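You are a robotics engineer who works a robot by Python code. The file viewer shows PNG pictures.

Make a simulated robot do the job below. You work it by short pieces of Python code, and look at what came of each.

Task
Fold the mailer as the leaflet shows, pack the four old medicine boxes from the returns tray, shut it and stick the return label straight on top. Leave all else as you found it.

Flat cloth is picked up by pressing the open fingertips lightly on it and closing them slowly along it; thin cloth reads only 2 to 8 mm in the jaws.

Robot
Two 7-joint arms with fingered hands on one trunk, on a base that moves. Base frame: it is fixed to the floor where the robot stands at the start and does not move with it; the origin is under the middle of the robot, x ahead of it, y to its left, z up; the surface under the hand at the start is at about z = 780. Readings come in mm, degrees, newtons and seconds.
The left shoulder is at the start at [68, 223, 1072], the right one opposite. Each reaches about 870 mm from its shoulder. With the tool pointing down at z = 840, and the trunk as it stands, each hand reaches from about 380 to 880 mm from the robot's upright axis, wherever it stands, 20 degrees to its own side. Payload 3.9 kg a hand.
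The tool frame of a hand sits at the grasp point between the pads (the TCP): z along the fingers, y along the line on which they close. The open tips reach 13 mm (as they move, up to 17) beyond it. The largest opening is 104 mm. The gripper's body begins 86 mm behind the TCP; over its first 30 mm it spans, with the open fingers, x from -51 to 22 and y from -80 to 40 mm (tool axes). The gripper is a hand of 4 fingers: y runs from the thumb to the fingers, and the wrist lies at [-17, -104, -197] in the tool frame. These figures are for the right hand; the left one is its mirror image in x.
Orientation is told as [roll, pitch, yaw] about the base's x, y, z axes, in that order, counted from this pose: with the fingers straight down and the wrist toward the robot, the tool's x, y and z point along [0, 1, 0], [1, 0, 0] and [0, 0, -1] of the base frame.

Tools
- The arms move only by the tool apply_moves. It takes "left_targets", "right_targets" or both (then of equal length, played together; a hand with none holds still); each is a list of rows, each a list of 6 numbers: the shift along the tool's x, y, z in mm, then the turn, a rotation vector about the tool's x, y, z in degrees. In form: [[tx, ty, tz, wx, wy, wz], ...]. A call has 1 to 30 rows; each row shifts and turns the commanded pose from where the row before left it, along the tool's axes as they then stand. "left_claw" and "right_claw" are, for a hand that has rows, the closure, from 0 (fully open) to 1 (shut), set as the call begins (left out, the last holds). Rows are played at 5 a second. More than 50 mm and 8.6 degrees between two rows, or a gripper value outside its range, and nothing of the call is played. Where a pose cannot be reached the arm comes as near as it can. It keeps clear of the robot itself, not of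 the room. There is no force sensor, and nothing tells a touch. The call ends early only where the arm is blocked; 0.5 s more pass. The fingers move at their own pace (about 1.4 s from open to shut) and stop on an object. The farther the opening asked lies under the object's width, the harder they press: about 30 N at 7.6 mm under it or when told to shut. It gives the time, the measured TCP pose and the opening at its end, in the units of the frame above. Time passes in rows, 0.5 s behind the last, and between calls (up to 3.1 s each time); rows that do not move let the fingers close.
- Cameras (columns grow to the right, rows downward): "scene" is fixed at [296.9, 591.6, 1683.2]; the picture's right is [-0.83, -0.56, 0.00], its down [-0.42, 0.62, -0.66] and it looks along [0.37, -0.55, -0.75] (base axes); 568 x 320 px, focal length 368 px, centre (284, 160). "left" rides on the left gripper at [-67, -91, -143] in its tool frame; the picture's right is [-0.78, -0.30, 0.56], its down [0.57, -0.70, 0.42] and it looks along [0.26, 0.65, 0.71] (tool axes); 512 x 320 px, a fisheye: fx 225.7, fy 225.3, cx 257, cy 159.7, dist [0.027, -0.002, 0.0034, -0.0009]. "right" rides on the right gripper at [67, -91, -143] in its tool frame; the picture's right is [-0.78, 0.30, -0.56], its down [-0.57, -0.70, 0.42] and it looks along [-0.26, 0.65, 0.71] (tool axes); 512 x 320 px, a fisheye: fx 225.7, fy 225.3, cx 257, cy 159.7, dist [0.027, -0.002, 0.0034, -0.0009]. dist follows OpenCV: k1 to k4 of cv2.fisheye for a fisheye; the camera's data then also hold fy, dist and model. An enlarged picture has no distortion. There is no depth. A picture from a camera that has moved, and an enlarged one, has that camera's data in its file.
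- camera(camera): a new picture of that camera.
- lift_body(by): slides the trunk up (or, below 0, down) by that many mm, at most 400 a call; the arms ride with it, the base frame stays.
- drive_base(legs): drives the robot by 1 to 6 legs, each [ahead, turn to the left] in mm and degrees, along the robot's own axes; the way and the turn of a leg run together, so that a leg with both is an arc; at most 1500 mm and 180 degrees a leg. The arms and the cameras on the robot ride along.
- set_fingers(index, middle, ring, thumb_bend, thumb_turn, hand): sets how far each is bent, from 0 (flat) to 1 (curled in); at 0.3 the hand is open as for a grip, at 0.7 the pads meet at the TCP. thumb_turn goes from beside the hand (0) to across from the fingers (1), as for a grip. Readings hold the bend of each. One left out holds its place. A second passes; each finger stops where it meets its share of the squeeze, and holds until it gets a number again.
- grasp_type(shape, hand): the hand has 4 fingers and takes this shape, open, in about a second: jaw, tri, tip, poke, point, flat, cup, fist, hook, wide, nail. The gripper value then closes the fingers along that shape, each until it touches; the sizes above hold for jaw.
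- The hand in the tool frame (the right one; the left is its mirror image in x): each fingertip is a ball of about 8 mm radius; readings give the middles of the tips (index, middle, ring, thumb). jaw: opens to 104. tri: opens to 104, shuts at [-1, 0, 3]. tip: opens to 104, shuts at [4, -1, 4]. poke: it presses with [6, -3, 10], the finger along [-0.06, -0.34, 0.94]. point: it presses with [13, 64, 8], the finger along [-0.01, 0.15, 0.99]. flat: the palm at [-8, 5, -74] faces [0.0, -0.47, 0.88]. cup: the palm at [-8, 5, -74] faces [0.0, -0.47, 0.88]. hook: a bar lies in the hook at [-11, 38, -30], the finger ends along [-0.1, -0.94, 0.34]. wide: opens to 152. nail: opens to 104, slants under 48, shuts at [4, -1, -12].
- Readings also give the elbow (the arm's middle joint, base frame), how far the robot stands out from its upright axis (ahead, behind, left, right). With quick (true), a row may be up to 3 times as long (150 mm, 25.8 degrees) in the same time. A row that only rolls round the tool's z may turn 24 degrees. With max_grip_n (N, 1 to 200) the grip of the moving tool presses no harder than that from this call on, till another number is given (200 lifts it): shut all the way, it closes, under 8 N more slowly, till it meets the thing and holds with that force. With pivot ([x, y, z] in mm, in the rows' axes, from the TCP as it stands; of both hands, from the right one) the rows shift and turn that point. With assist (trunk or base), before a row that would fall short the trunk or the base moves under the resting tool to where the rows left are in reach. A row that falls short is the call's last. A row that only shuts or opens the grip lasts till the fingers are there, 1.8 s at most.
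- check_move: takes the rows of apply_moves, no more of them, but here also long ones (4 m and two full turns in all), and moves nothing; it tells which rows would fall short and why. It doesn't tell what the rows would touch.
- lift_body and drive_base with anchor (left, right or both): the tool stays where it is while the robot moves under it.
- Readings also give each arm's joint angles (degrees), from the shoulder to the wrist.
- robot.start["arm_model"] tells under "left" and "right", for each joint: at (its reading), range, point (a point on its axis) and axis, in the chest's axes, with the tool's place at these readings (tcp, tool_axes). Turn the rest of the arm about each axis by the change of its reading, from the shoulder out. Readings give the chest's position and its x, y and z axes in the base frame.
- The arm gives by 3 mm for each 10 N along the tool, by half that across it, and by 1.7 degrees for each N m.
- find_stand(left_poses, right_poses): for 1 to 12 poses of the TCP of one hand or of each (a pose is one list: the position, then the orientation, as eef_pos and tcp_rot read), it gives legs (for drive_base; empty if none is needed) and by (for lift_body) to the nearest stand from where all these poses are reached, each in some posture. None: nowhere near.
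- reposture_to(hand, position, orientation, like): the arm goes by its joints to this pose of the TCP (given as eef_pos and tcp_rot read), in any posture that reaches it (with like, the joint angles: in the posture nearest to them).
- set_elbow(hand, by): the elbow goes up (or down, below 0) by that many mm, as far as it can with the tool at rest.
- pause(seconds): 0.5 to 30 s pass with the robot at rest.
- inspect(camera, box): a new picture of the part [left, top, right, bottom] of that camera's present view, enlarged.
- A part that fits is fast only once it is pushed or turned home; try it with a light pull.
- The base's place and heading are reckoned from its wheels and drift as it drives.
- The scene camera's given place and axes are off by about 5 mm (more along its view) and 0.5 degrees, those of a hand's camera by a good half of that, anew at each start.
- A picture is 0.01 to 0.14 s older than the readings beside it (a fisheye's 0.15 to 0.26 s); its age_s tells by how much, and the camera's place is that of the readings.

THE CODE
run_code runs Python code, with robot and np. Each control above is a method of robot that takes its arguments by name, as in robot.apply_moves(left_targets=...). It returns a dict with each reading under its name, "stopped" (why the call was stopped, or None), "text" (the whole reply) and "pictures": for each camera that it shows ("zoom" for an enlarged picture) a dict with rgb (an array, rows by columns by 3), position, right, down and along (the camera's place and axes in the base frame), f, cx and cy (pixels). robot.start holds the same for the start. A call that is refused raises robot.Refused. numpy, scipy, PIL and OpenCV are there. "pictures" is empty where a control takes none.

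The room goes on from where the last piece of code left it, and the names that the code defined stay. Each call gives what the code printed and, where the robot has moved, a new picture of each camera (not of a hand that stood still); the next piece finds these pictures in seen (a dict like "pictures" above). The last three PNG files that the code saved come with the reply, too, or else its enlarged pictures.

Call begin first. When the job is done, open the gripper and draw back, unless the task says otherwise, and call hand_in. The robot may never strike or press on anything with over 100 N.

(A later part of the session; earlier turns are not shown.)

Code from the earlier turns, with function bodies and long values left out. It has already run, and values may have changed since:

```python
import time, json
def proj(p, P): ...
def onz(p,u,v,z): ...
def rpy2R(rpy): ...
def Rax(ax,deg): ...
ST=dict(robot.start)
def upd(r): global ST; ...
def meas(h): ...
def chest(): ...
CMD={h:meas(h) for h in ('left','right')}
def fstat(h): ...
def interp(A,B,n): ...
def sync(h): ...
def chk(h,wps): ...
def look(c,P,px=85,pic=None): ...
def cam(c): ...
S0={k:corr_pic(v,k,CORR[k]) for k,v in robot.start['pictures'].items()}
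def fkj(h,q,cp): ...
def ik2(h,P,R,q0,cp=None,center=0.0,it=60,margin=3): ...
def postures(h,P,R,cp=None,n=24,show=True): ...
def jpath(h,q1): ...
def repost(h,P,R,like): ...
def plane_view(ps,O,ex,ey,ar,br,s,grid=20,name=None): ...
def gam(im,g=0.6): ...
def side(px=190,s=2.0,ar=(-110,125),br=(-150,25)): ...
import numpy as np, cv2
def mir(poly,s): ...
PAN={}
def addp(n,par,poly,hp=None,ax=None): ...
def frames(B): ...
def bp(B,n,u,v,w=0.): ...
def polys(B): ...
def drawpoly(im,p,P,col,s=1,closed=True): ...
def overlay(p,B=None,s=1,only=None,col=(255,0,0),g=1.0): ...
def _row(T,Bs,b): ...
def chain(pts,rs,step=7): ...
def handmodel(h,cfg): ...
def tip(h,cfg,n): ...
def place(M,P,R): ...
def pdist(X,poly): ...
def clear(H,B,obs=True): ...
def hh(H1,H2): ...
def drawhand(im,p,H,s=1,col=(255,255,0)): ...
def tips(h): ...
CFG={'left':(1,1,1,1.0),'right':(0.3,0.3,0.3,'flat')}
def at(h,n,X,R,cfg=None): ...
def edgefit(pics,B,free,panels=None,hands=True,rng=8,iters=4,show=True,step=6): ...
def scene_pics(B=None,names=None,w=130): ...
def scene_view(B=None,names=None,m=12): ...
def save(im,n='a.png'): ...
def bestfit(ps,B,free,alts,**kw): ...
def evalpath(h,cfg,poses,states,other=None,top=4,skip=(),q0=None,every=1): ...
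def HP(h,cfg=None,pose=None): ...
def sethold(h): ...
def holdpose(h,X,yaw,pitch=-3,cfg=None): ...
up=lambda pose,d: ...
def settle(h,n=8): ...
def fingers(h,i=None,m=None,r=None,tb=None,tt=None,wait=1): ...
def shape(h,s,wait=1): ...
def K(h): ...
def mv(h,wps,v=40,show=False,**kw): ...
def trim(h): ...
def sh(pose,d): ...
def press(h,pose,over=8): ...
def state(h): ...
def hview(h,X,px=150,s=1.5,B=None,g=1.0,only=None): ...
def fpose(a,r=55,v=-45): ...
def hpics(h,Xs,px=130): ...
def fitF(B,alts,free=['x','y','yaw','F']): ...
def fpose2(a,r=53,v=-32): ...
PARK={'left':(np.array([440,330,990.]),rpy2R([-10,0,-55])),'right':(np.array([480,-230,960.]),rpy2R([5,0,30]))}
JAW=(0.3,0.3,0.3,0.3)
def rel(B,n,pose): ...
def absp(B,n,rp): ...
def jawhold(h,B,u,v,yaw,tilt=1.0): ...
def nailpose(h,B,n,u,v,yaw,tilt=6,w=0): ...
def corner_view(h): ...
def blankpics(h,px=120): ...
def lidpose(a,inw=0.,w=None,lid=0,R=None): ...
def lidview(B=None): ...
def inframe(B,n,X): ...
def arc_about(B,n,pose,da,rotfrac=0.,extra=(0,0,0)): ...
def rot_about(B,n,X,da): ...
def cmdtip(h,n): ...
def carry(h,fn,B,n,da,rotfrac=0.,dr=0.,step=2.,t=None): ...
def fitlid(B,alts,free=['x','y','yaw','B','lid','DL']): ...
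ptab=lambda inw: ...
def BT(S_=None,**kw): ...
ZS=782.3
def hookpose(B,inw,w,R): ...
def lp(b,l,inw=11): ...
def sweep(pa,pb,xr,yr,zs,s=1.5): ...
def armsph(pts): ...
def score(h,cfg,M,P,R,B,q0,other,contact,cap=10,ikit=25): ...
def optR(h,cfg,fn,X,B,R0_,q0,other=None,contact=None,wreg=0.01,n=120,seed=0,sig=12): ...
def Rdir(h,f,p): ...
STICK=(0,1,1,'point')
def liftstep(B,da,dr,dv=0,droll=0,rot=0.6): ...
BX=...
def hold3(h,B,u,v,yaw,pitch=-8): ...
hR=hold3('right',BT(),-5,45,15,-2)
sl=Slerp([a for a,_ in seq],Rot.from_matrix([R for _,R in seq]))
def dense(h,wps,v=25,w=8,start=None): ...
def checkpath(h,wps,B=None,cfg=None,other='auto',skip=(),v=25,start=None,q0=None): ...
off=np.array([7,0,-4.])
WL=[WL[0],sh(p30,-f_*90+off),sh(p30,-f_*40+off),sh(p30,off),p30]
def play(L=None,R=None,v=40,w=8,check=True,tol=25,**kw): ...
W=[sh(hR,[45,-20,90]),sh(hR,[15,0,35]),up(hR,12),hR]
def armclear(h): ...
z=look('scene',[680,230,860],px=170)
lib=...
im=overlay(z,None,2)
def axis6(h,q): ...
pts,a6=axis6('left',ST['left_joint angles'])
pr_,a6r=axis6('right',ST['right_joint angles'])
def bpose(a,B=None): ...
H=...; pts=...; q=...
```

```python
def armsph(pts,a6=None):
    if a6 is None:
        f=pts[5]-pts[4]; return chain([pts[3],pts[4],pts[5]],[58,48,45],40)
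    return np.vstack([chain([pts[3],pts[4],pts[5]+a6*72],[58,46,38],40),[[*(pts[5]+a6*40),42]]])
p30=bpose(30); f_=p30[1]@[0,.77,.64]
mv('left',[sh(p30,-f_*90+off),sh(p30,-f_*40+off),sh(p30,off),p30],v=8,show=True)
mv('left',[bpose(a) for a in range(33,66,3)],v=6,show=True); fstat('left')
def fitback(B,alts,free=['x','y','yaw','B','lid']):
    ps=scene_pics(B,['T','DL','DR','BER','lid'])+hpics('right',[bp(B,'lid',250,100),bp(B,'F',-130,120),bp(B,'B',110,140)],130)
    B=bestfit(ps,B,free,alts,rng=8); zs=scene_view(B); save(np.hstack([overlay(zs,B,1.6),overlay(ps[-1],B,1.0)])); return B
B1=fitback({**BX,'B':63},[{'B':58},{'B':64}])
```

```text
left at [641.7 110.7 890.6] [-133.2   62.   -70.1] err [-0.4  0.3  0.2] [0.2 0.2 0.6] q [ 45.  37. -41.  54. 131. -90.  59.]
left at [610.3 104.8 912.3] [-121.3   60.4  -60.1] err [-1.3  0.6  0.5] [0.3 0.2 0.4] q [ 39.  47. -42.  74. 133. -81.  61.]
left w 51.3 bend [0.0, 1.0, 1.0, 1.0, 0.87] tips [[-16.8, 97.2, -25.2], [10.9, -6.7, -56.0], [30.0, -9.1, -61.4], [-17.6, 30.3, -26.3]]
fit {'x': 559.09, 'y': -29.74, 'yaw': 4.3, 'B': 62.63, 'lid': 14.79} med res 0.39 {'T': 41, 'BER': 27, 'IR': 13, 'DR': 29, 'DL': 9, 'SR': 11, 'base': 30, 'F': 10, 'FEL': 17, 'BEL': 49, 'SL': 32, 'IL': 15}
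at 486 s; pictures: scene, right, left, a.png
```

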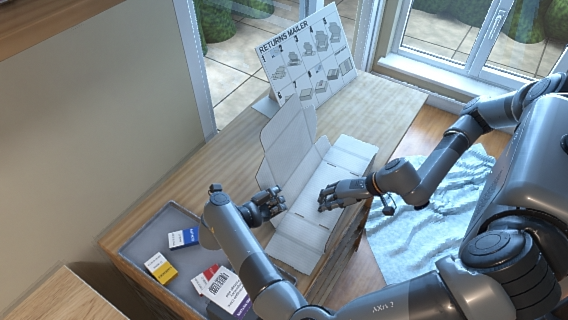

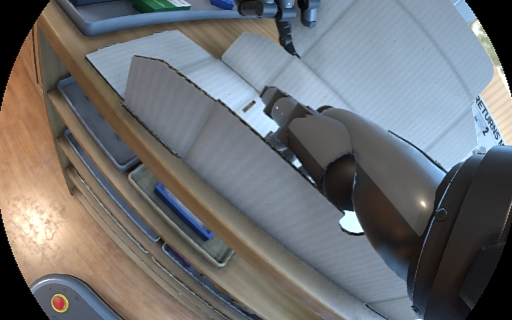

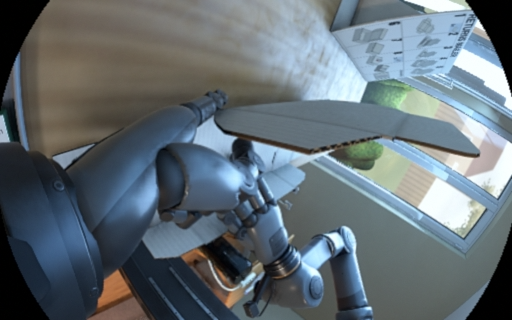

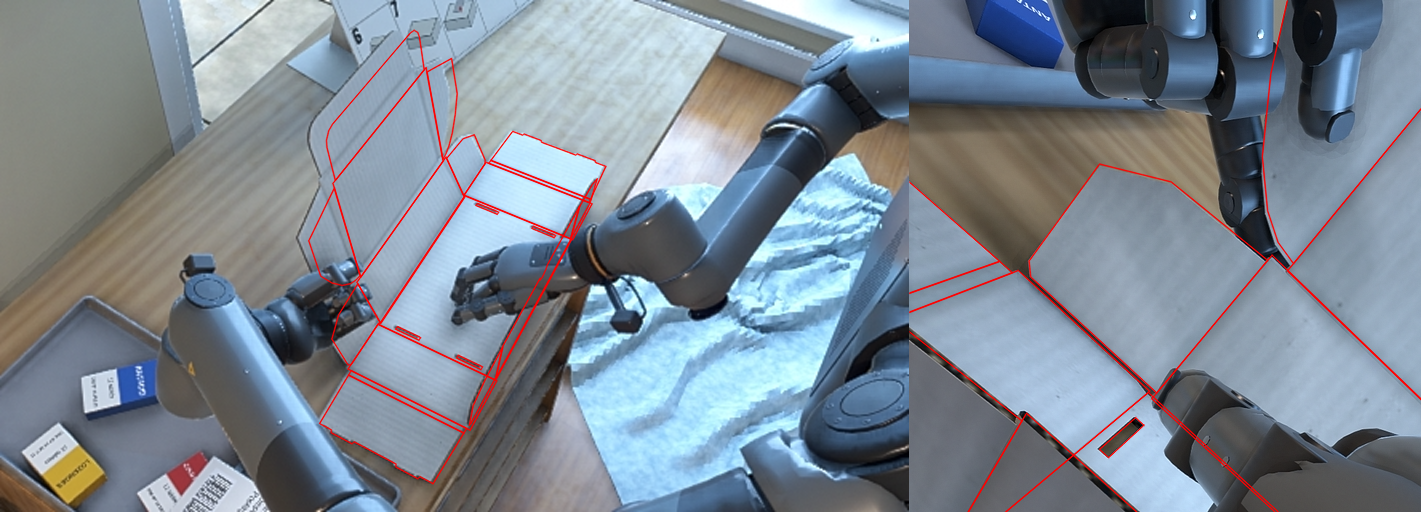

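```python
B1=fitback(B1,[{'lid':l,'DL':d} for l,d in ((4,-3),(8,0),(8,-6),(11,-5))],free=['x','y','yaw','B','lid','DL','DR','T'])
print(inframe(B1,'DL',tips('left')[3]),inframe(B1,'B',tips('left')[0]))
print(sorted(clear(HP('left',pose=meas('left')),B1).items(),key=lambda t:t[1])[:6])
```

```text
fit {'x': 559.68, 'y': -29.47, 'yaw': 4.48, 'B': 58.98, 'lid': 13.84, 'DL': -1.39, 'DR': 0.8, 'T': 0.67} med res 0.30 {'T': 44, 'BER': 28, 'IR': 13, 'DR': 29, 'BEL': 50, 'DL': 28, 'SR': 11, 'base': 30, 'F': 10, 'FEL': 16, 'SL': 32, 'IL': 15}
[181.7 128.2  25.3] [131.2  98.5  -7.7]
[(('index', 'B'), np.float64(-4.3467056897121665)), (('index', 'BEL'), np.float64(-2.016156726411345)), (('index', 'lid'), np.float64(0.7362467630848801)), (('index', 'DL'), np.float64(1.4098648140446262)), (('thumb', 'DL'), np.float64(15.96749811516555)), (('palm', 'DL'), np.float64(16.323588801120543))]
at 486 s; pictures: a.png
```

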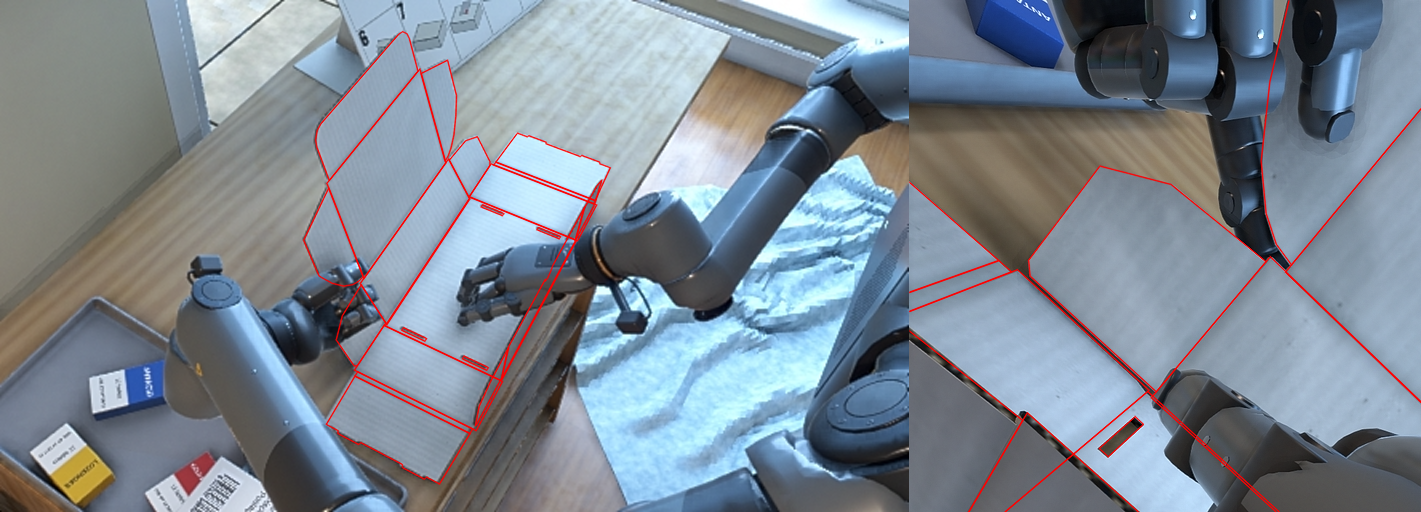

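```python
BX.update(x=559.7,y=-29.5,yaw=4.4)
mv('left',[bpose(a) for a in range(66,115,3)],v=6,show=True); fstat('left')
B1=fitback({**BX,'B':108,'lid':17},[{'B':b,'lid':l} for b,l in ((104,17),(108,17),(112,17),(108,21))],free=['x','y','yaw','B','lid','DL'])
print(inframe(B1,'B',tips('left')[0])); state('right')
```

```text
left at [513.3  98.2 851.5] [-67.   21.  -23.8] err [ 0.5 -0.3  1.6] [ 0.  -0.1  0.4] q [ 14.  63. -37. 115. 110. -44.  28.]
left w 51.2 bend [0.0, 1.0, 1.0, 1.0, 0.87] tips [[-17.9, 97.0, -25.2], [10.9, -6.7, -56.0], [30.0, -9.1, -61.4], [-17.6, 30.3, -26.3]]
fit {'x': 559.17, 'y': -30.01, 'yaw': 4.78, 'B': 113.84, 'lid': 17.25, 'DL': 2.77} med res 0.45 {'F': 21, 'T': 35, 'FER': 23, 'BER': 28, 'SR': 17, 'IR': 25, 'DR': 27, 'DL': 23, 'FEL': 26, 'BEL': 19, 'SL': 9, 'base': 20}
[133.1  98.  -11.9]
right tcp [495.7  10.6 791.8] err [ 4.2  0.7 11.2] [ 0.4 -2.7 -0.1] tips [[549.5, 38.0, 794.7], [555.7, 15.2, 790.9], [562.9, -7.8, 794.7], [535.6, 61.5, 845.1]] [0.31, 0.31, 0.3, 0.35, 0.0]
at 495 s; pictures: scene, left, a.png
```

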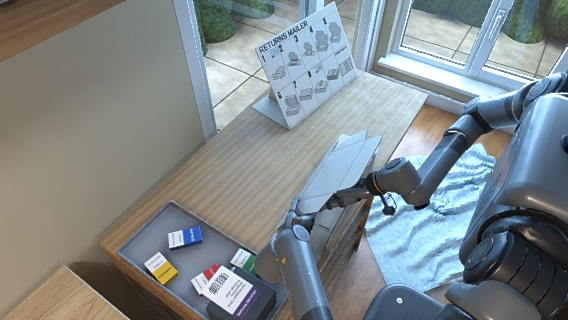

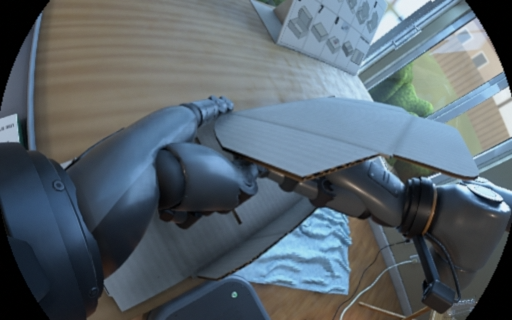

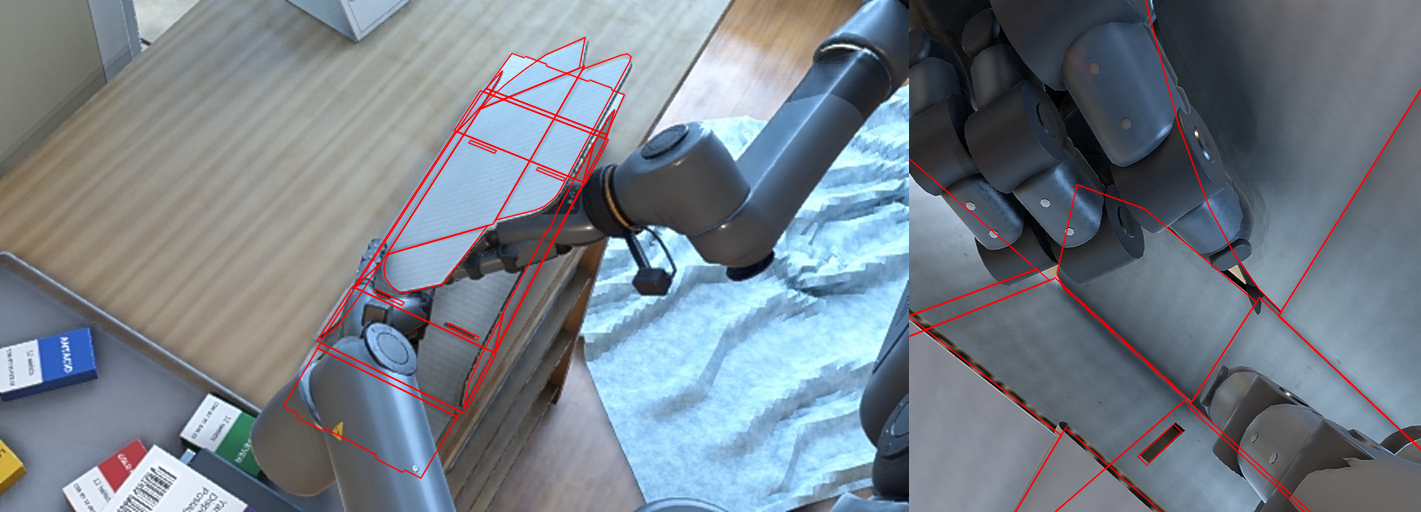

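```python
BX.update(x=559.2,y=-30,yaw=4.7)
mv('left',[bpose(a) for a in range(116,139,2)],v=5,show=True); fstat('left')
B1=fitback({**BX,'B':135,'lid':2},[{'B':b,'lid':l} for b,l in ((130,6),(134,0),(134,6),(137,0))],free=['x','y','yaw','B','lid','DL','T'])
print(inframe(B1,'B',tips('left')[0])); state('right')
```

```text
left at [498.6 111.5 812.3] [-48.4   7.3 -27.7] err [ 2.6 -0.1  1.4] [-0.5 -0.5  0.3] q [ 12.  66. -42. 120.  94. -36.  18.]
left w 53.3 bend [0.0, 1.0, 1.0, 1.0, 0.87] tips [[-17.2, 99.6, -28.7], [10.9, -6.7, -56.0], [30.0, -9.1, -61.4], [-17.6, 30.3, -26.3]]
fit {'x': 560.25, 'y': -29.5, 'yaw': 4.51, 'B': 129.0, 'lid': 9.46, 'DL': 1.71, 'T': -0.87} med res 0.30 {'T': 38, 'BER': 27, 'SR': 11, 'IR': 22, 'DR': 22, 'F': 19, 'FEL': 25, 'DL': 45, 'BEL': 26, 'base': 30, 'SL': 10}
[132.1  99.1  -6.2]
right tcp [495.6  10.6 791.8] err [ 4.1  0.7 11.2] [ 0.4 -2.8 -0.1] tips [[549.4, 38.0, 794.8], [555.6, 15.2, 791.0], [562.7, -7.8, 794.8], [535.4, 61.5, 845.1]] [0.31, 0.31, 0.3, 0.35, 0.0]
at 498 s; pictures: scene, left, a.png
```

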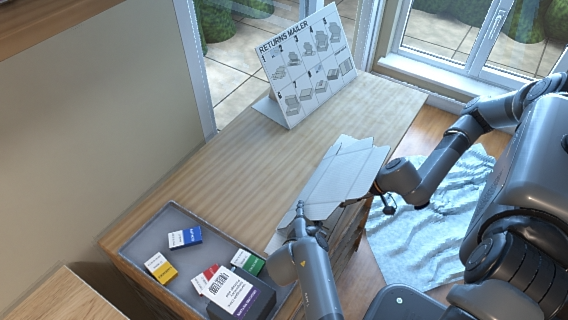

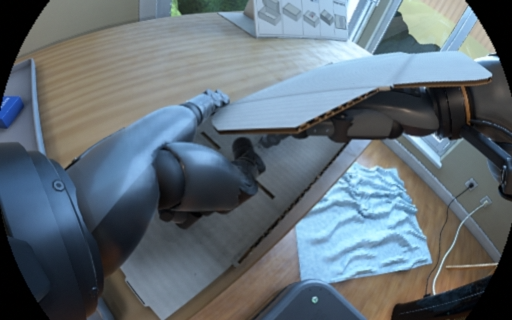

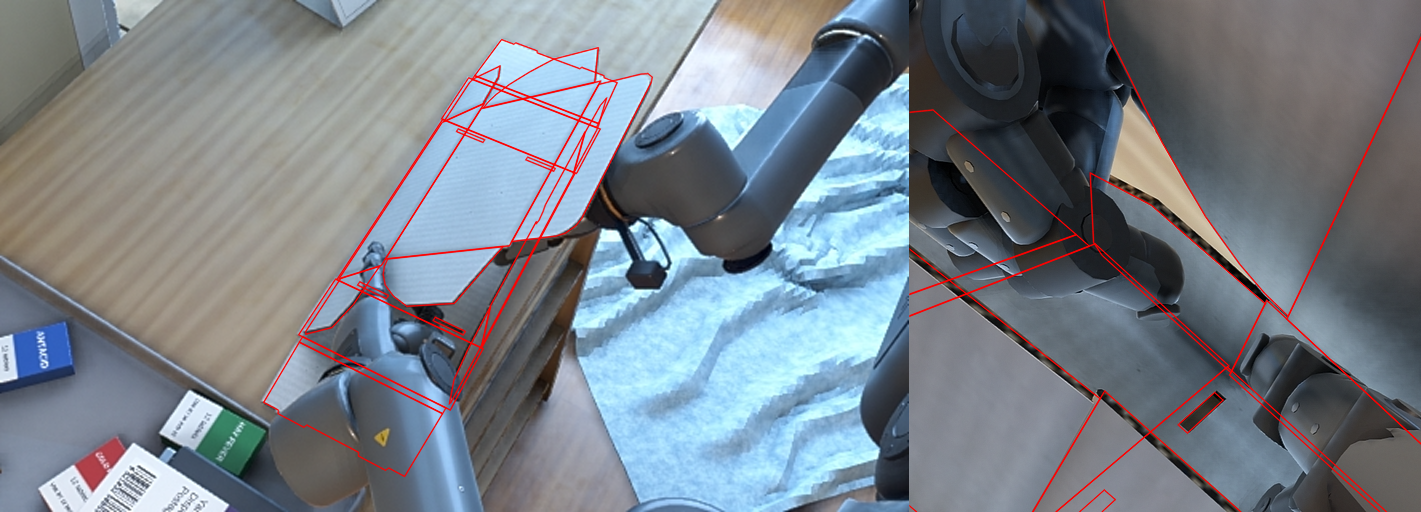

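```python
def lidangle(H,B,rng=np.arange(25,-75,-1.)):
    S=np.vstack(list(H.values())); lab=np.concatenate([[k]*len(v) for k,v in H.items()])
    for l in rng:
        T=frames({**B,'lid':l}); ok=True
        for n in ('lid','T','DL','DR'):
            R_,t_=T[n]; X=(S[:,:3]-t_)@R_; Xf=X.copy(); Xf[:,2]=np.maximum(Xf[:,2],-1); d=pdist(Xf,PAN[n]['poly'])-S[:,3]
            if d.min()<-1: ok=False; last=(n,lab[d.argmin()],X[d.argmin()].round())
        if ok: return l,last if l<rng[0] else None
B135={**B1,'B':135}
P0,R0r=meas('right'); 
Rend=Rax('z',28)@rpy2R([3,3,0]); endp=(bp({**B135,'lid':-45},'lid',142+80,35,11)-Rend@np.array([-11,62,-41.]),Rend)
WR=[(hR[0]+[0,0,15],hR[1]),(hR[0]+[5,0,60],Rax('z',20)@rpy2R([3,0,0])),endp]
q=np.array(ST['right_joint angles'])
for k,(P,R) in enumerate(dense('right',WR,v=14)):
    H=HP('right',pose=(P,R)); q,e,pts,mg=ik2('right',P,R,q,center=0.05); c=clear(H,{**B135,'lid':-80})
    print(k,P,'lid',lidangle(H,B135),'mg %.0f'%mg,'j2 %.0f'%q[1],'hh %.0f'%hh(H,HP('left')),'B %.0f F %.0f'%(min(v for (a,b),v in c.items() if b=='B'),min(v for (a,b),v in c.items() if b=='F')))
print(chk('right',WR))
```

```text
0 [491.5   9.9 794.1] lid (np.float64(-3.0), ('T', np.str_('wrist'), array([362.,   0.,  40.]))) mg 20 j2 34 hh 26 B 19 F 9
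1 [491.5   9.9 807.6] lid (np.float64(-4.0), ('T', np.str_('wrist'), array([358.,   3.,  35.]))) mg 19 j2 29 hh 30 B 19 F 21
2 [492.8   9.9 818.8] lid (np.float64(-16.0), ('lid', np.str_('middle'), array([182.,  44.,   8.]))) mg 17 j2 27 hh 35 B 17 F 32
3 [494.    9.9 830.1] lid (np.float64(-24.0), ('lid', np.str_('middle'), array([190.,  45.,   8.]))) mg 16 j2 27 hh 34 B 14 F 42
4 [495.3   9.9 841.3] lid (np.float64(-30.0), ('lid', np.str_('middle'), array([198.,  47.,   9.]))) mg 15 j2 28 hh 35 B 14 F 51
5 [496.5   9.9 852.6] lid (np.float64(-33.0), ('lid', np.str_('middle'), array([208.,  48.,   8.]))) mg 13 j2 29 hh 38 B 19 F 55
6 [500.7   2.6 859.6] lid (np.float64(-38.0), ('lid', np.str_('middle'), array([212.,  44.,   9.]))) mg 12 j2 34 hh 42 B 21 F 59
7 [504.8  -4.7 866.7] lid (np.float64(-42.0), ('lid', np.str_('ring'), array([191.,  17.,   8.]))) mg 10 j2 39 hh 47 B 25 F 64
8 [509.  -12.  873.8] lid (np.float64(-47.0), ('lid', np.str_('ring'), array([179.,  13.,   7.]))) mg 9 j2 45 hh 53 B 29 F 67
every row is in reach
right fingertips at the last pose, as now bent (base frame): [[556.0, 27.0, 869.0], [567.0, 7.0, 865.0], [579.0, -14.0, 870.0], [543.0, 51.0, 921.0]]
at 498 s; pictures: scene
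```

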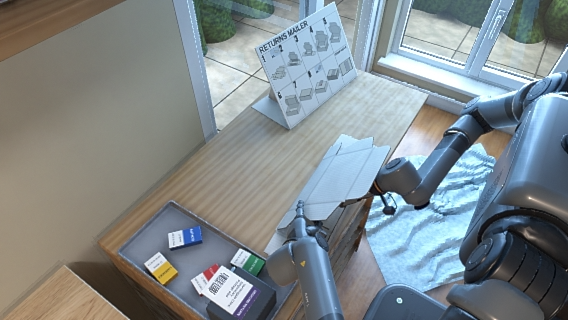

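```python
def rp(u,hh_,pitch,yaw=15):
    R=Rax('z',yaw)@rpy2R([3,pitch,0]); return bp(BT(),'base',u,42,7.7+hh_)-R@np.array([-11,60,4.]),R
WR=[rp(-5,6,-2),rp(-15,12,10),rp(-27,14,25),rp(-27,14,42)]
q=np.array(ST['right_joint angles'])
for k,(P,R) in enumerate(dense('right',WR,v=25,w=7)):
    H=HP('right',pose=(P,R)); q,e,pts,mg=ik2('right',P,R,q,center=0.05); c=clear(H,{**B135,'lid':-80})
    print(k,P,'lid',lidangle(H,B135),'mg %.0f'%mg,'hh %.0f'%hh(H,HP('left')),'B %.0f F %.0f base %.0f'%tuple(min(v for (a,b),v in c.items() if b==n) for n in ('B','F','base')))
print(chk('right',WR))
```

```text
0 [489.9   6.3 798.5] lid (np.float64(-3.0), ('T', np.str_('wrist'), array([367.,  -2.,  38.]))) mg 19 hh 30 B 21 F 12 base 4
1 [485.8   6.1 807.7] lid (np.float64(-8.0), ('T', np.str_('wrist'), array([368.,   2.,  35.]))) mg 18 hh 30 B 22 F 20 base 7
2 [481.7   6.  816.9] lid (np.float64(-13.0), ('T', np.str_('wrist'), array([357.,   7.,  35.]))) mg 17 hh 30 B 24 F 27 base 10
3 [479.6   6.1 822.4] lid (np.float64(-18.0), ('T', np.str_('wrist'), array([368.,   9.,  37.]))) mg 17 hh 29 B 24 F 31 base 10
4 [477.5   6.3 828. ] lid (np.float64(-22.0), ('T', np.str_('wrist'), array([366.,  12.,  36.]))) mg 17 hh 28 B 25 F 34 base 11
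5 [475.4   6.5 833.5] lid (np.float64(-27.0), ('T', np.str_('wrist'), array([364.,  16.,  39.]))) mg 18 hh 27 B 25 F 33 base 12
6 [478.9   7.4 838.2] lid (np.float64(-33.0), ('T', np.str_('wrist'), array([358.,  20.,  39.]))) mg 21 hh 26 B 21 F 34 base 11
7 [482.4   8.4 842.9] lid (np.float64(-40.0), ('T', np.str_('wrist'), array([365.,  23.,  41.]))) mg 25 hh 25 B 16 F 34 base 11
8 [485.9   9.3 847.5] lid (np.float64(-46.0), ('T', np.str_('wrist'), array([360.,  28.,  41.]))) mg 30 hh 24 B 13 F 34 base 12
every row is in reach
right fingertips at the last pose, as now bent (base frame): [[525.0, 32.0, 807.0], [528.0, 10.0, 804.0], [538.0, -13.0, 807.0], [549.0, 67.0, 847.0]]
at 498 s; pictures: scene
```

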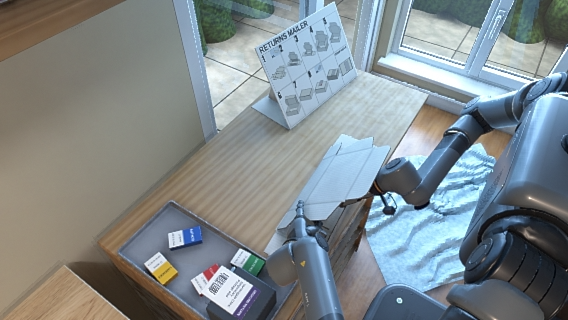

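```python
mv('left',[bpose(a) for a in (141,143,145)],v=4,show=True); fstat('left')
mv('right',WR[:3],v=5,w=3,show=True); fstat('left')
B1=fitback({**B1,'B':133,'lid':-18},[{'B':b,'lid':l} for b,l in ((128,-12),(133,-12),(133,-19),(128,-19),(135,-24))],free=['x','y','yaw','B','lid','DL','T'])
```

```text
left at [494.6 113.3 807.6] [-44.6   6.2 -27.5] err [6.2 0.6 4.9] [-0.4 -1.   1.2] q [ 12.  67. -44. 123.  86. -34.  21.]
left w 52.7 bend [0.0, 1.0, 1.0, 1.0, 0.87] tips [[-16.3, 98.1, -26.8], [10.9, -6.7, -56.0], [30.0, -9.1, -61.4], [-17.6, 30.3, -26.3]]
right at [476.3   8.8 834.6] [ 2.9 25.  14.8] err [0.9 2.3 1.1] [-0.1 -0.  -0.2] q [ 35.  36. -62. 125.  38. -94.  67.]
left w 51.2 bend [0.0, 1.0, 1.0, 1.0, 0.87] tips [[-16.3, 97.2, -25.0], [10.9, -6.7, -56.0], [30.0, -9.1, -61.4], [-17.6, 30.3, -26.3]]
fit {'x': 566.85, 'y': -27.16, 'yaw': 2.54, 'B': 146.88, 'lid': -34.08, 'DL': -5.28, 'T': -3.69} med res 0.35 {'T': 18, 'BER': 17, 'SR': 7, 'IR': 11, 'DR': 2, 'BEL': 2, 'DL': 17}
at 503 s; pictures: scene, right, left, a.png
```

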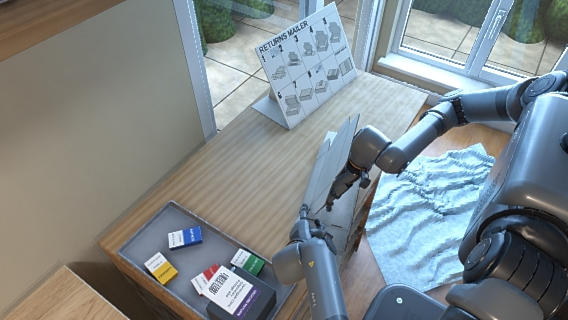

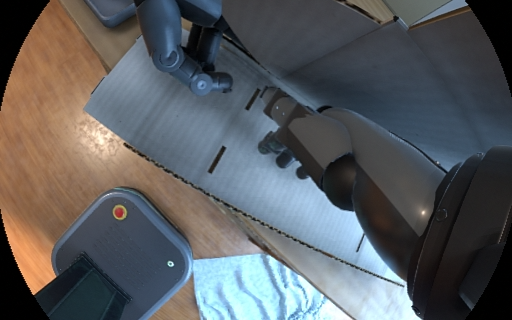

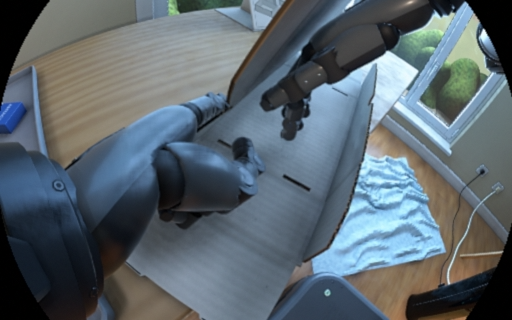

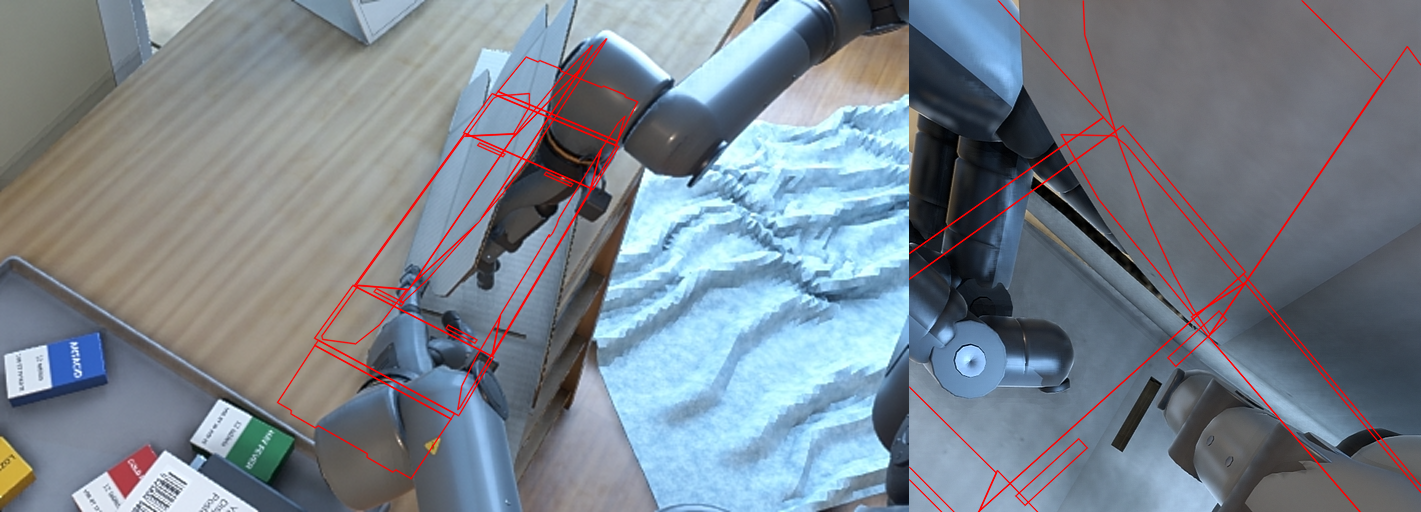

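```python
pl=cam('left'); pr=cam('right')
# slot centres seen in the two hand pictures
print('slots',onz(pr,253,99,784),onz(pr,217,159,784),onz(pl,297,183,784),onz(pr,360,243,784))
a=onz(pr,253,99,784); b=onz(pr,217,159,784); yaw=np.degrees(np.arctan2(*(a-b)[1::-1])); c=(a+b)/2-Rax('z',yaw)@[0,109.2,0]; print(yaw,c)
B1={**B1,'x':c[0],'y':c[1],'yaw':yaw,'DL':0,'T':0,'F':89.4}
def allpics(B,hands=('left','right'),px=140,scene=True,pts=None):
    ps=scene_pics(B) if scene else []
    for h in hands:
        p=cam(h); seen_=[]
        for X in (pts or [bp(B,'base',0,109),bp(B,'base',0,-109),bp(B,'F',-140,60),bp(B,'F',-140,-100),bp(B,'IL',0,240),bp(B,'IR',0,-240),bp(B,'lid',220,140),bp(B,'lid',220,-140)]):
            u,v=proj(p,X)
            if not(30<u<482 and 10<v<310): continue
            if (h=='right' and u>290 and 100<v<260) or (h=='left' and u<222 and 100<v<260): continue
            if any(np.hypot(u-a,v-b)<px*0.5 for a,b in seen_): continue
            seen_.append((u,v)); ps.append(look(h,X,px=px,pic=p))
    return ps
def showall(B,name='a.png'):
    a=overlay(scene_view(B),B,1.8); r_=overlay(cam('right'),B,1.0); l_=overlay(cam('left'),B,1.0); hs=np.vstack([l_,r_])
    H=max(a.shape[0],hs.shape[0]); pad=lambda x:np.pad(x,((0,H-x.shape[0]),(0,0),(0,0))); save(np.hstack([pad(a),pad(hs)]),name)
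ps=allpics(B1)
B1=edgefit(ps,B1,['x','y','yaw'],panels=['base','F','FEL','FER','SL','SR','IL','IR'],rng=10)
B1=bestfit(ps,B1,['x','y','yaw','B','lid','T'],[{'B':b,'lid':t-b} for b in (112,122,132) for t in (96,104,112)],rng=8); showall(B1)
print(inframe(B1,'B',tips('left')[0]),inframe(B1,'base',tips('right')[1]))
```

```text
slots [561.4  77.  784. ] [486.2  53.9 784. ] [488.7  51.  784. ] [ 549.5 -157.8  784. ]
17.087311318404847 [555.9 -39.  784. ]
fit {'x': 554.65, 'y': -40.91, 'yaw': 16.95} med res 0.56 {'SR': 12, 'IR': 18, 'F': 67, 'FEL': 47, 'SL': 27, 'base': 41, 'IL': 37, 'FER': 9}
fit {'x': 554.2, 'y': -39.22, 'yaw': 16.95, 'B': 118.51, 'lid': -7.35, 'T': -17.37} med res 0.42 {'T': 28, 'BER': 22, 'SR': 11, 'IR': 18, 'DR': 33, 'F': 67, 'FEL': 46, 'BEL': 18, 'SL': 19, 'DL': 43, 'base': 42, 'IL': 37, 'FER': 8}
[115.4  97.   -7.7] [-8.3 55.9 21.9]
at 503 s; pictures: a.png
```

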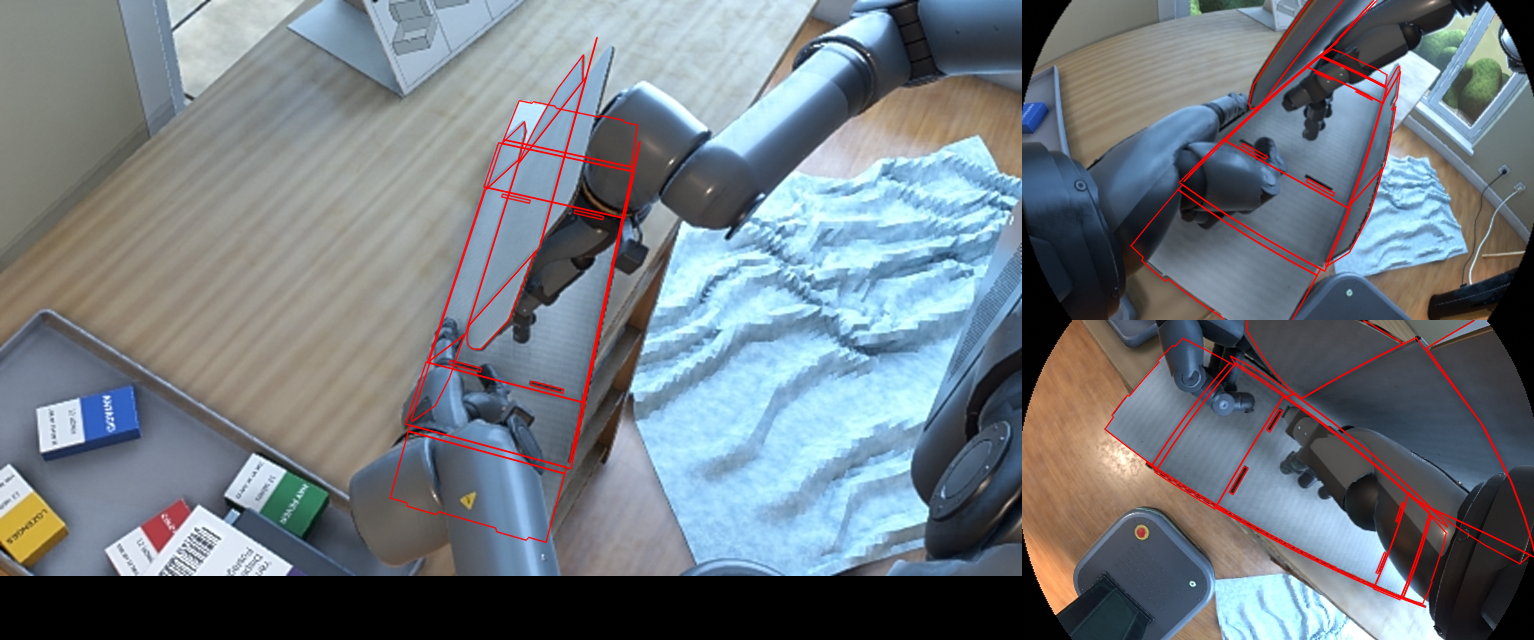

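```python
W=carry('left','index',B1,'B',-42,0.6,+6,step=3)
evalpath('left',STICK,W,[{**B1,'B':max(88,118-3*(k+1)),'lid':5} for k in range(len(W))],other=HP('right'),every=3)
play(L=W,R=interp(CMD['right'],rp(-20,40,0),len(W)),v=8)
B1=bestfit(allpics({**B1,'B':90,'lid':0}),{**B1,'T':0},['x','y','yaw','B','lid','T'],[{'B':b,'lid':l} for b in (84,90,96) for l in (-4,4,12)],rng=8); showall(B1)
print(inframe(B1,'B',tips('left')[0]))
```

```text
0 [490. 113. 806.] ik 0.0 mg 22 hh 30 index/B -8 index/BEL -3 middle/BEL -1 ring/BEL 0
3 [494. 114. 817.] ik 0.0 mg 25 hh 28 index/B -8 index/BEL -4 ring/BEL 0 middle/BEL 1
6 [500. 116. 827.] ik 0.0 mg 28 hh 28 index/B -8 index/BEL -5 ring/BEL 1 middle/BEL 2
9 [507. 118. 835.] ik 0.0 mg 32 hh 32 index/B -8 index/BEL -6 ring/BEL 1 index/DL 3
12 [515. 121. 843.] ik 0.0 mg 36 hh 37 index/B -3 ring/BEL -3 middle/BEL -1 index/BEL 2
left at [517.5 120.3 845.9] [-64.1  24.1 -33.8] err [-0.1 -1.3  1. ] [ 0.1 -0.1  0.3] q [ 21.  61. -39. 106. 113. -58.  21.]
right at [476.2   5.  835. ] [ 2.7  0.3 14.7] err [ 1.1 -0.1  0.4] [-0.4  0.2 -0.3] q [ 26.  44. -73. 134.   2. -81.  74.]
fit {'x': 553.92, 'y': -37.05, 'yaw': 15.61, 'B': 97.84, 'lid': 3.19, 'T': 1.22} med res 0.74 {'T': 28, 'IR': 27, 'F': 14, 'BEL': 22, 'DL': 78, 'FER': 10, 'SR': 7, 'base': 47, 'FEL': 69, 'SL': 28, 'IL': 43, 'DR': 16, 'BER': 2}
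[119.5  96.5 -15.3]
at 507 s; pictures: scene, right, left, a.png
```

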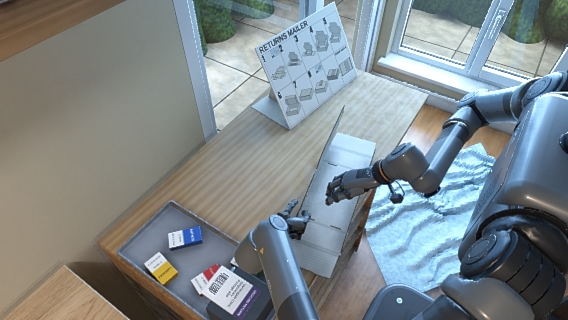

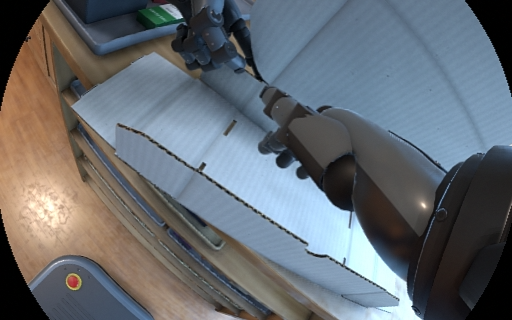

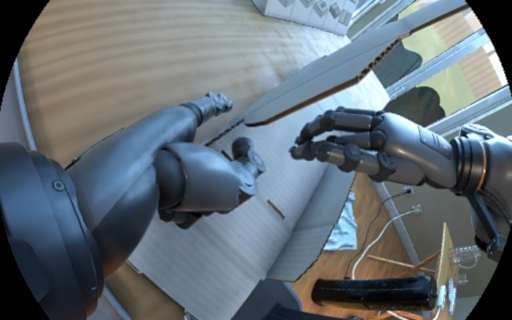

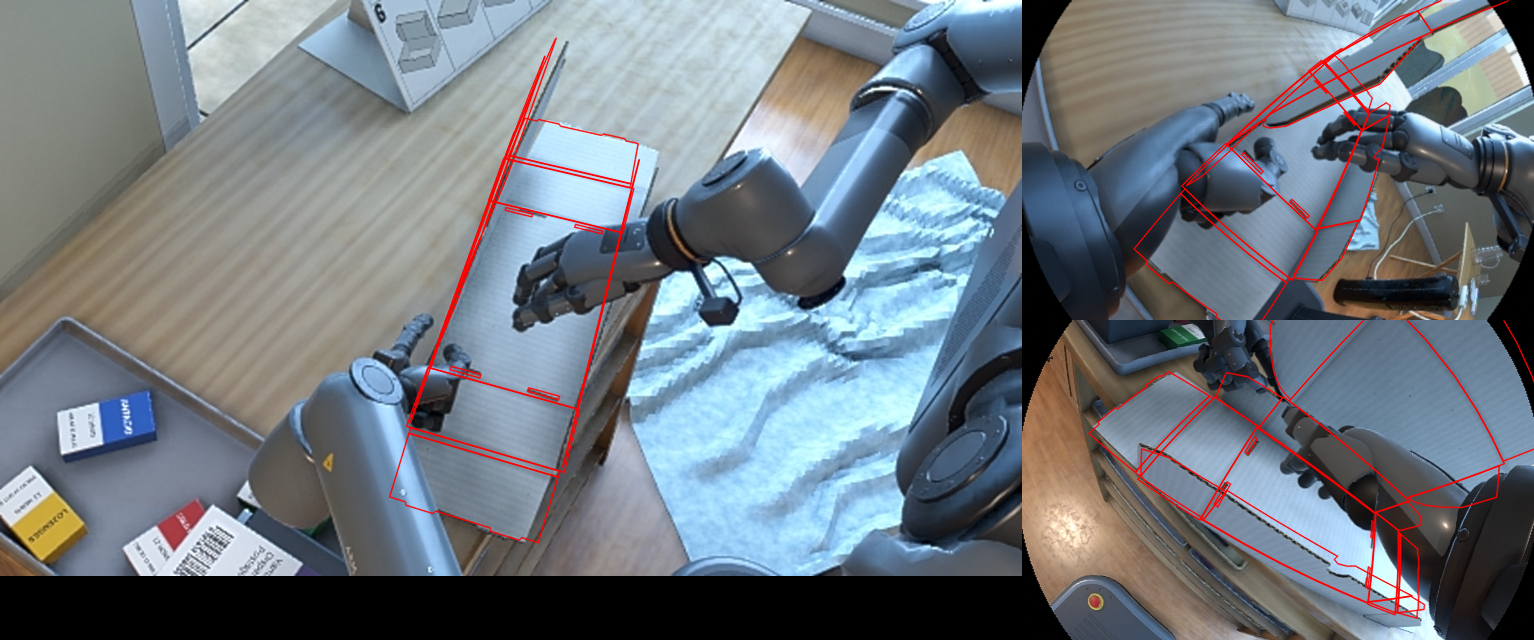

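```python
import io,contextlib
def _fit(ps,B,free,**kw):
    f=io.StringIO()
    with contextlib.redirect_stdout(f): b=edgefit(ps,B,free,**kw)
    t=f.getvalue(); cnt=sum(eval(t[t.rindex('{'):]).values()); res=float(t.split('med res ')[1].split()[0]); return cnt/(0.3+res),b,t
def gfit(ps,B,sig,n=14,seed=0,**kw):
    rng=np.random.default_rng(seed); free=list(sig); best=_fit(ps,B,free,rng=8,**kw)
    for k in range(n):
        c=best[1] if k%3 else B; b={**c}
        for a,s_ in sig.items():
            if rng.random()<0.7: b[a]=c.get(a,0)+rng.normal()*s_
        try: r=_fit(ps,b,free,rng=8,**kw)
        except Exception: continue
        if r[0]>best[0]: best=r
    print(best[2].strip()); return best[1]
t0=time.time(); ps=allpics(B1)
B1=gfit(ps,{**B1,'yaw':13},{'x':4,'y':4,'yaw':2,'B':5,'lid':5},n=20); showall(B1); print(time.time()-t0)
print(inframe(B1,'B',tips('left')[0])); print(sorted(clear(HP('left',pose=meas('left')),B1).items(),key=lambda t:t[1])[:4])
```

```text
fit {'x': 544.62, 'y': -39.79, 'yaw': 11.63, 'B': 102.29, 'lid': -4.23} med res 0.52 {'T': 56, 'FER': 28, 'BER': 42, 'IR': 63, 'DR': 39, 'F': 64, 'BEL': 18, 'DL': 78, 'SR': 35, 'base': 56, 'FEL': 71, 'SL': 20, 'IL': 77}
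24.849339962005615
[117.7 102.8 -21.5]
[(('middle', 'BEL'), np.float64(-3.9421708735941925)), (('ring', 'BEL'), np.float64(-3.080888559215529)), (('thumb', 'DL'), np.float64(9.542224132749574)), (('index', 'B'), np.float64(10.639250181034203))]
at 507 s; pictures: a.png
```

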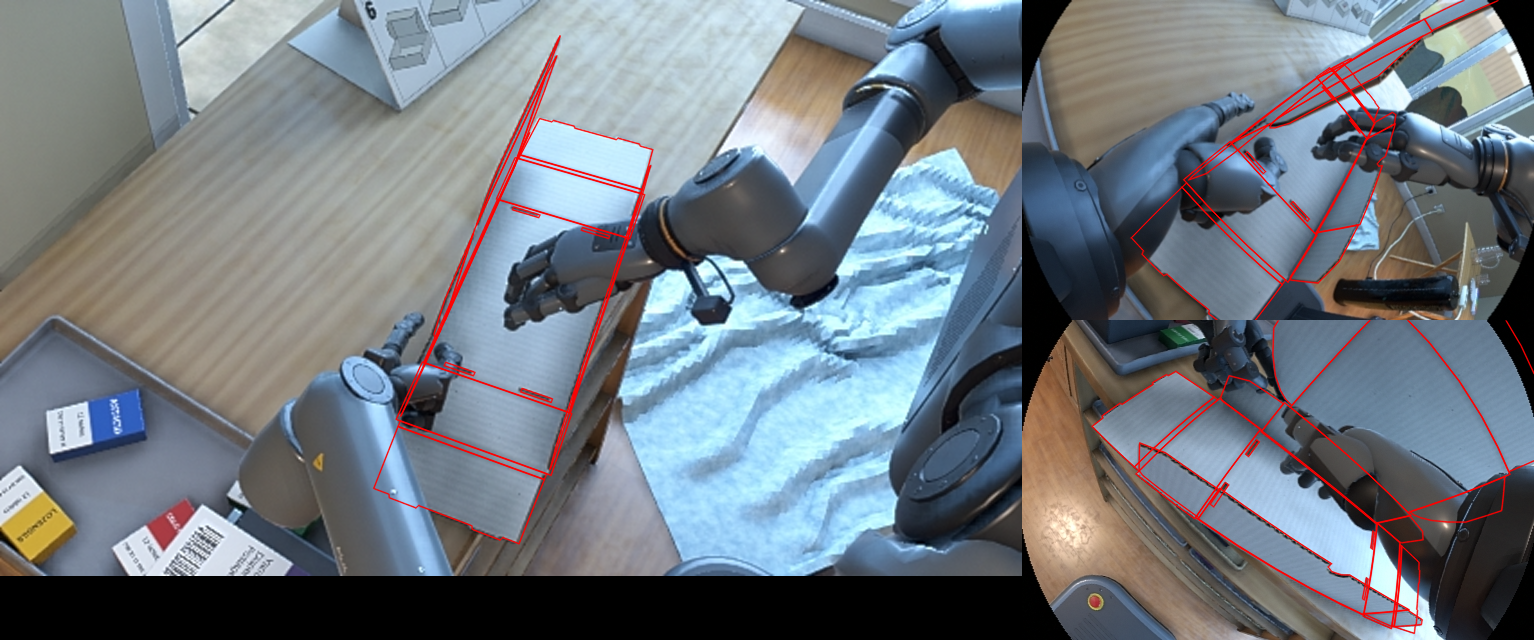

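```python
Rb=frames(B1)['base'][0]; P,R=CMD['left']
W=[(P+Rb@[0,20,8],R),(P+Rb@[0,85,55],R),(P+Rb@[20,110,130],R)]; checkpath('left',W,B=B1,v=10)
mv('left',W,v=12)
PARK['left']=(np.array([590,270,980.]),rpy2R([-15,0,-55])); checkpath('left',[PARK['left']],B=B1); mv('left',[PARK['left']],show=True)
PARK['right']=(np.array([540,-170,900.]),rpy2R([5,10,50])); P,R=CMD['right']; W=[(P+[20,-20,55],R),PARK['right']]; checkpath('right',W,B=B1); mv('right',W,v=25,show=True)
upd(robot.pause(seconds=1)); ps=allpics(B1)
BX=gfit(ps,B1,{'x':2,'y':2,'yaw':1,'B':4,'lid':5,'F':1,'BEL':3,'T':2},n=10); showall(BX)
```

```text
left path: ik 0.0 margin 27 hh 56 | middle/BEL 0@0 ring/BEL 3@0 index/B 11@0 index/BEL 11@0 thumb/DL 13@0 of 20
left path: ik 0.0 margin 30 hh 165 | index/DL 74@0 thumb/DL 93@0 of 7
left at [589.2 268.8 980.9] [-15.1   0.2 -54.9] err [-0.8 -1.2  0.9] [0.1 0.2 0.1] q [ 24.  78. -18. 113. 110. -69. -20.]
right path: ik 0.0 margin 3 hh 174 | ring/DR -1@9 ring/lid 1@8 middle/lid 6@9 palm/DR 8@9 middle/DR 8@9 of 9
right at [ 541.3 -172.   900.9] [ 5.1 10.1 49.8] err [ 1.3 -2.   0.9] [-0.   0.1 -0.2] q [ 32.  81. -45. 133.  77. -56.  10.]
fit {'x': 545.93, 'y': -38.84, 'yaw': 11.66, 'B': 98.29, 'lid': -0.03, 'F': 87.04, 'BEL': -2.81, 'T': -2.12} med res 0.52 {'T': 64, 'FER': 83, 'BER': 96, 'IR': 77, 'DR': 53, 'F': 126, 'BEL': 78, 'DL': 82, 'SR': 37, 'base': 144, 'FEL': 84, 'SL': 32, 'IL': 107}
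at 516 s; pictures: scene, right, left, a.png
```

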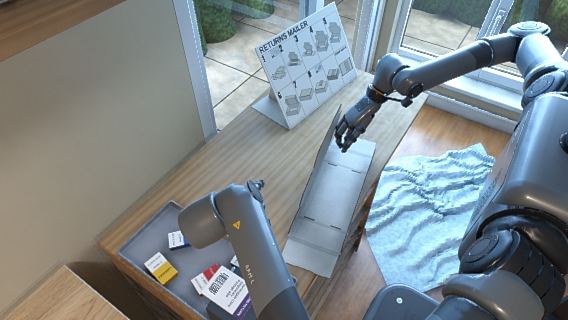

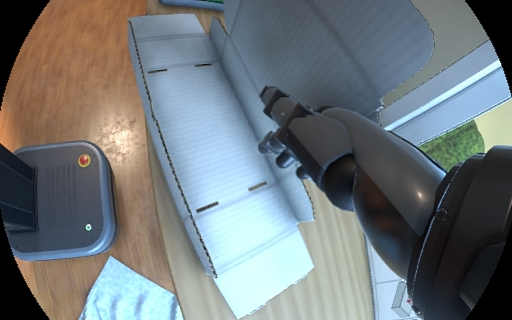

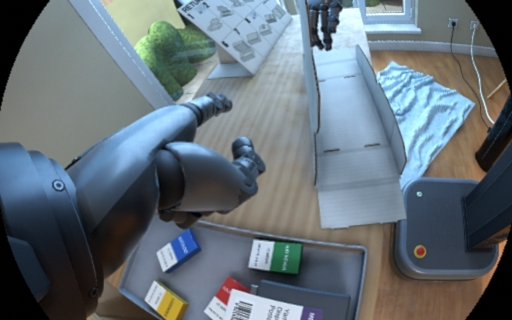

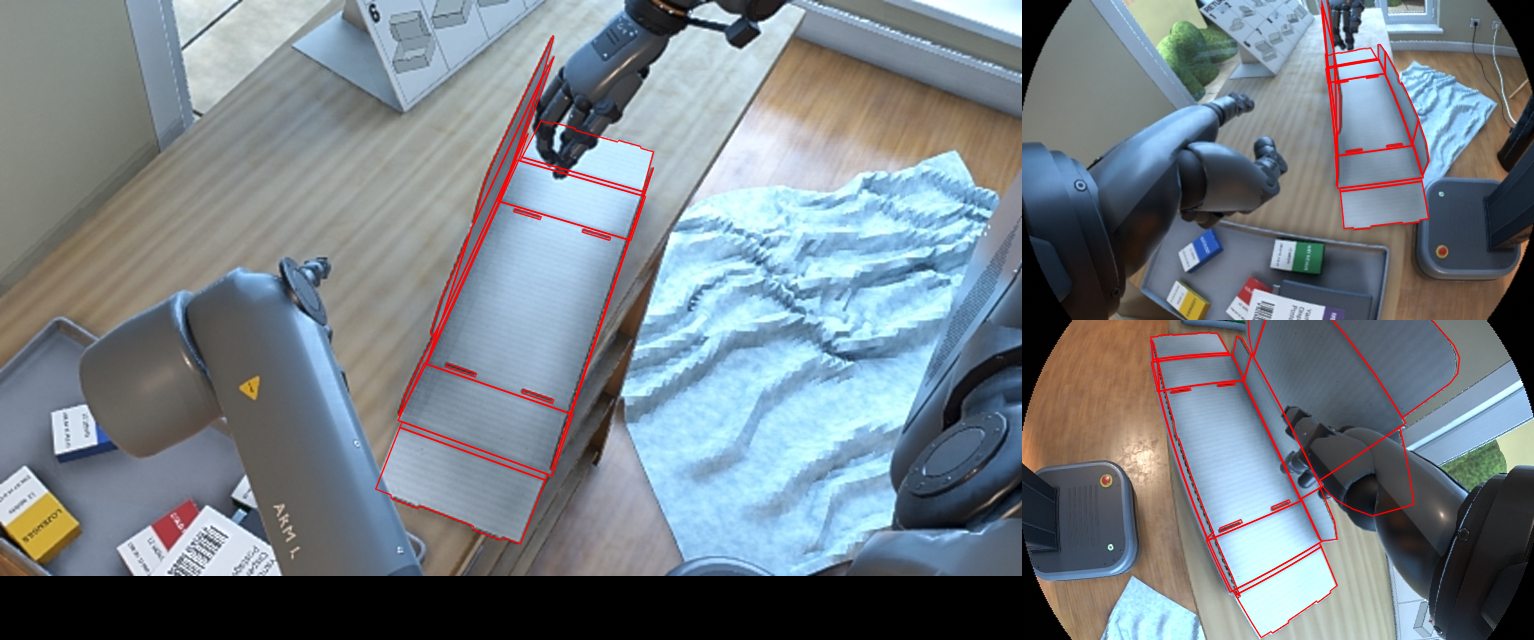

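```python
def checkpath(h,wps,B=None,cfg=None,other='auto',skip=(),v=25,start=None,q0=None,need=None,show=True):
    B=B or BT(); cfg=cfg or CFG[h]; o='right' if h=='left' else 'left'; other=HP(o) if isinstance(other,str) else other
    q=np.array(ST[h+'_joint angles'] if q0 is None else q0,float); M=handmodel(h,cfg); worst={}; mh=999; me=0; mm=99; j2=0
    for k,(P,R) in enumerate(dense(h,wps,v,start=start)):
        q,e,pts,mg=ik2(h,P,R,q,center=0.1,it=25); H=place(M,P,R); H['arm']=armsph(*axis6(h,q)); me=max(me,e); mm=min(mm,mg); j2=max(j2,q[1])
        if other: mh=min(mh,hh(H,other))
        for a,d in clear(H,B).items():
            if a not in skip and d<worst.get(a,(99,))[0]: worst[a]=(d,k)
    ws=sorted(worst.items(),key=lambda t:t[1])
    if show: print(h,'path: ik %.1f margin %.0f j2 %.0f hh %.0f |'%(me,mm,j2,mh),' '.join('%s/%s %.0f@%d'%(*a,*b) for a,b in ws[:5]),'of',k)
    if need is not None and ((ws and ws[0][1][0]<need) or mh<12 or me>3): raise RuntimeError('path not clear')
    return q
def safe(h,wps,need=4,v=30,skip=(),B=None,show=False,**kw):
    checkpath(h,wps,B=B,skip=skip,need=need,v=15); return mv(h,wps,v=v,show=show,**kw)
print(axis6('right',ST['right_joint angles'])[1],axis6('left',ST['left_joint angles'])[1])
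P,R=CMD['right']; mv('right',[(P+[-25,-25,0],R)],v=12)
r=upd(robot.lift_body(by=110)); sync('left'); sync('right'); print(ST['chest position'])
upd(robot.pause(seconds=1)); ps=allpics(BX)
BX=gfit(ps,BX,{'x':1,'y':1,'yaw':.5,'B':3,'lid':4,'F':2},n=6); showall(BX)
shape('right','jaw'); CFG['right']=JAW
```

```text
[ 0.8 -0.5 -0. ] [-0.5 -0.7  0.4]
[89.6, 11.9, 1297.2]
fit {'x': 545.91, 'y': -39.77, 'yaw': 11.75, 'B': 99.86, 'lid': -1.6, 'F': 87.71} med res 0.58 {'T': 111, 'FER': 106, 'BER': 116, 'IR': 142, 'DR': 75, 'F': 158, 'BEL': 98, 'DL': 125, 'SR': 53, 'base': 172, 'FEL': 107, 'SL': 49, 'IL': 127}
at 523 s; pictures: scene, right, left, a.png
```

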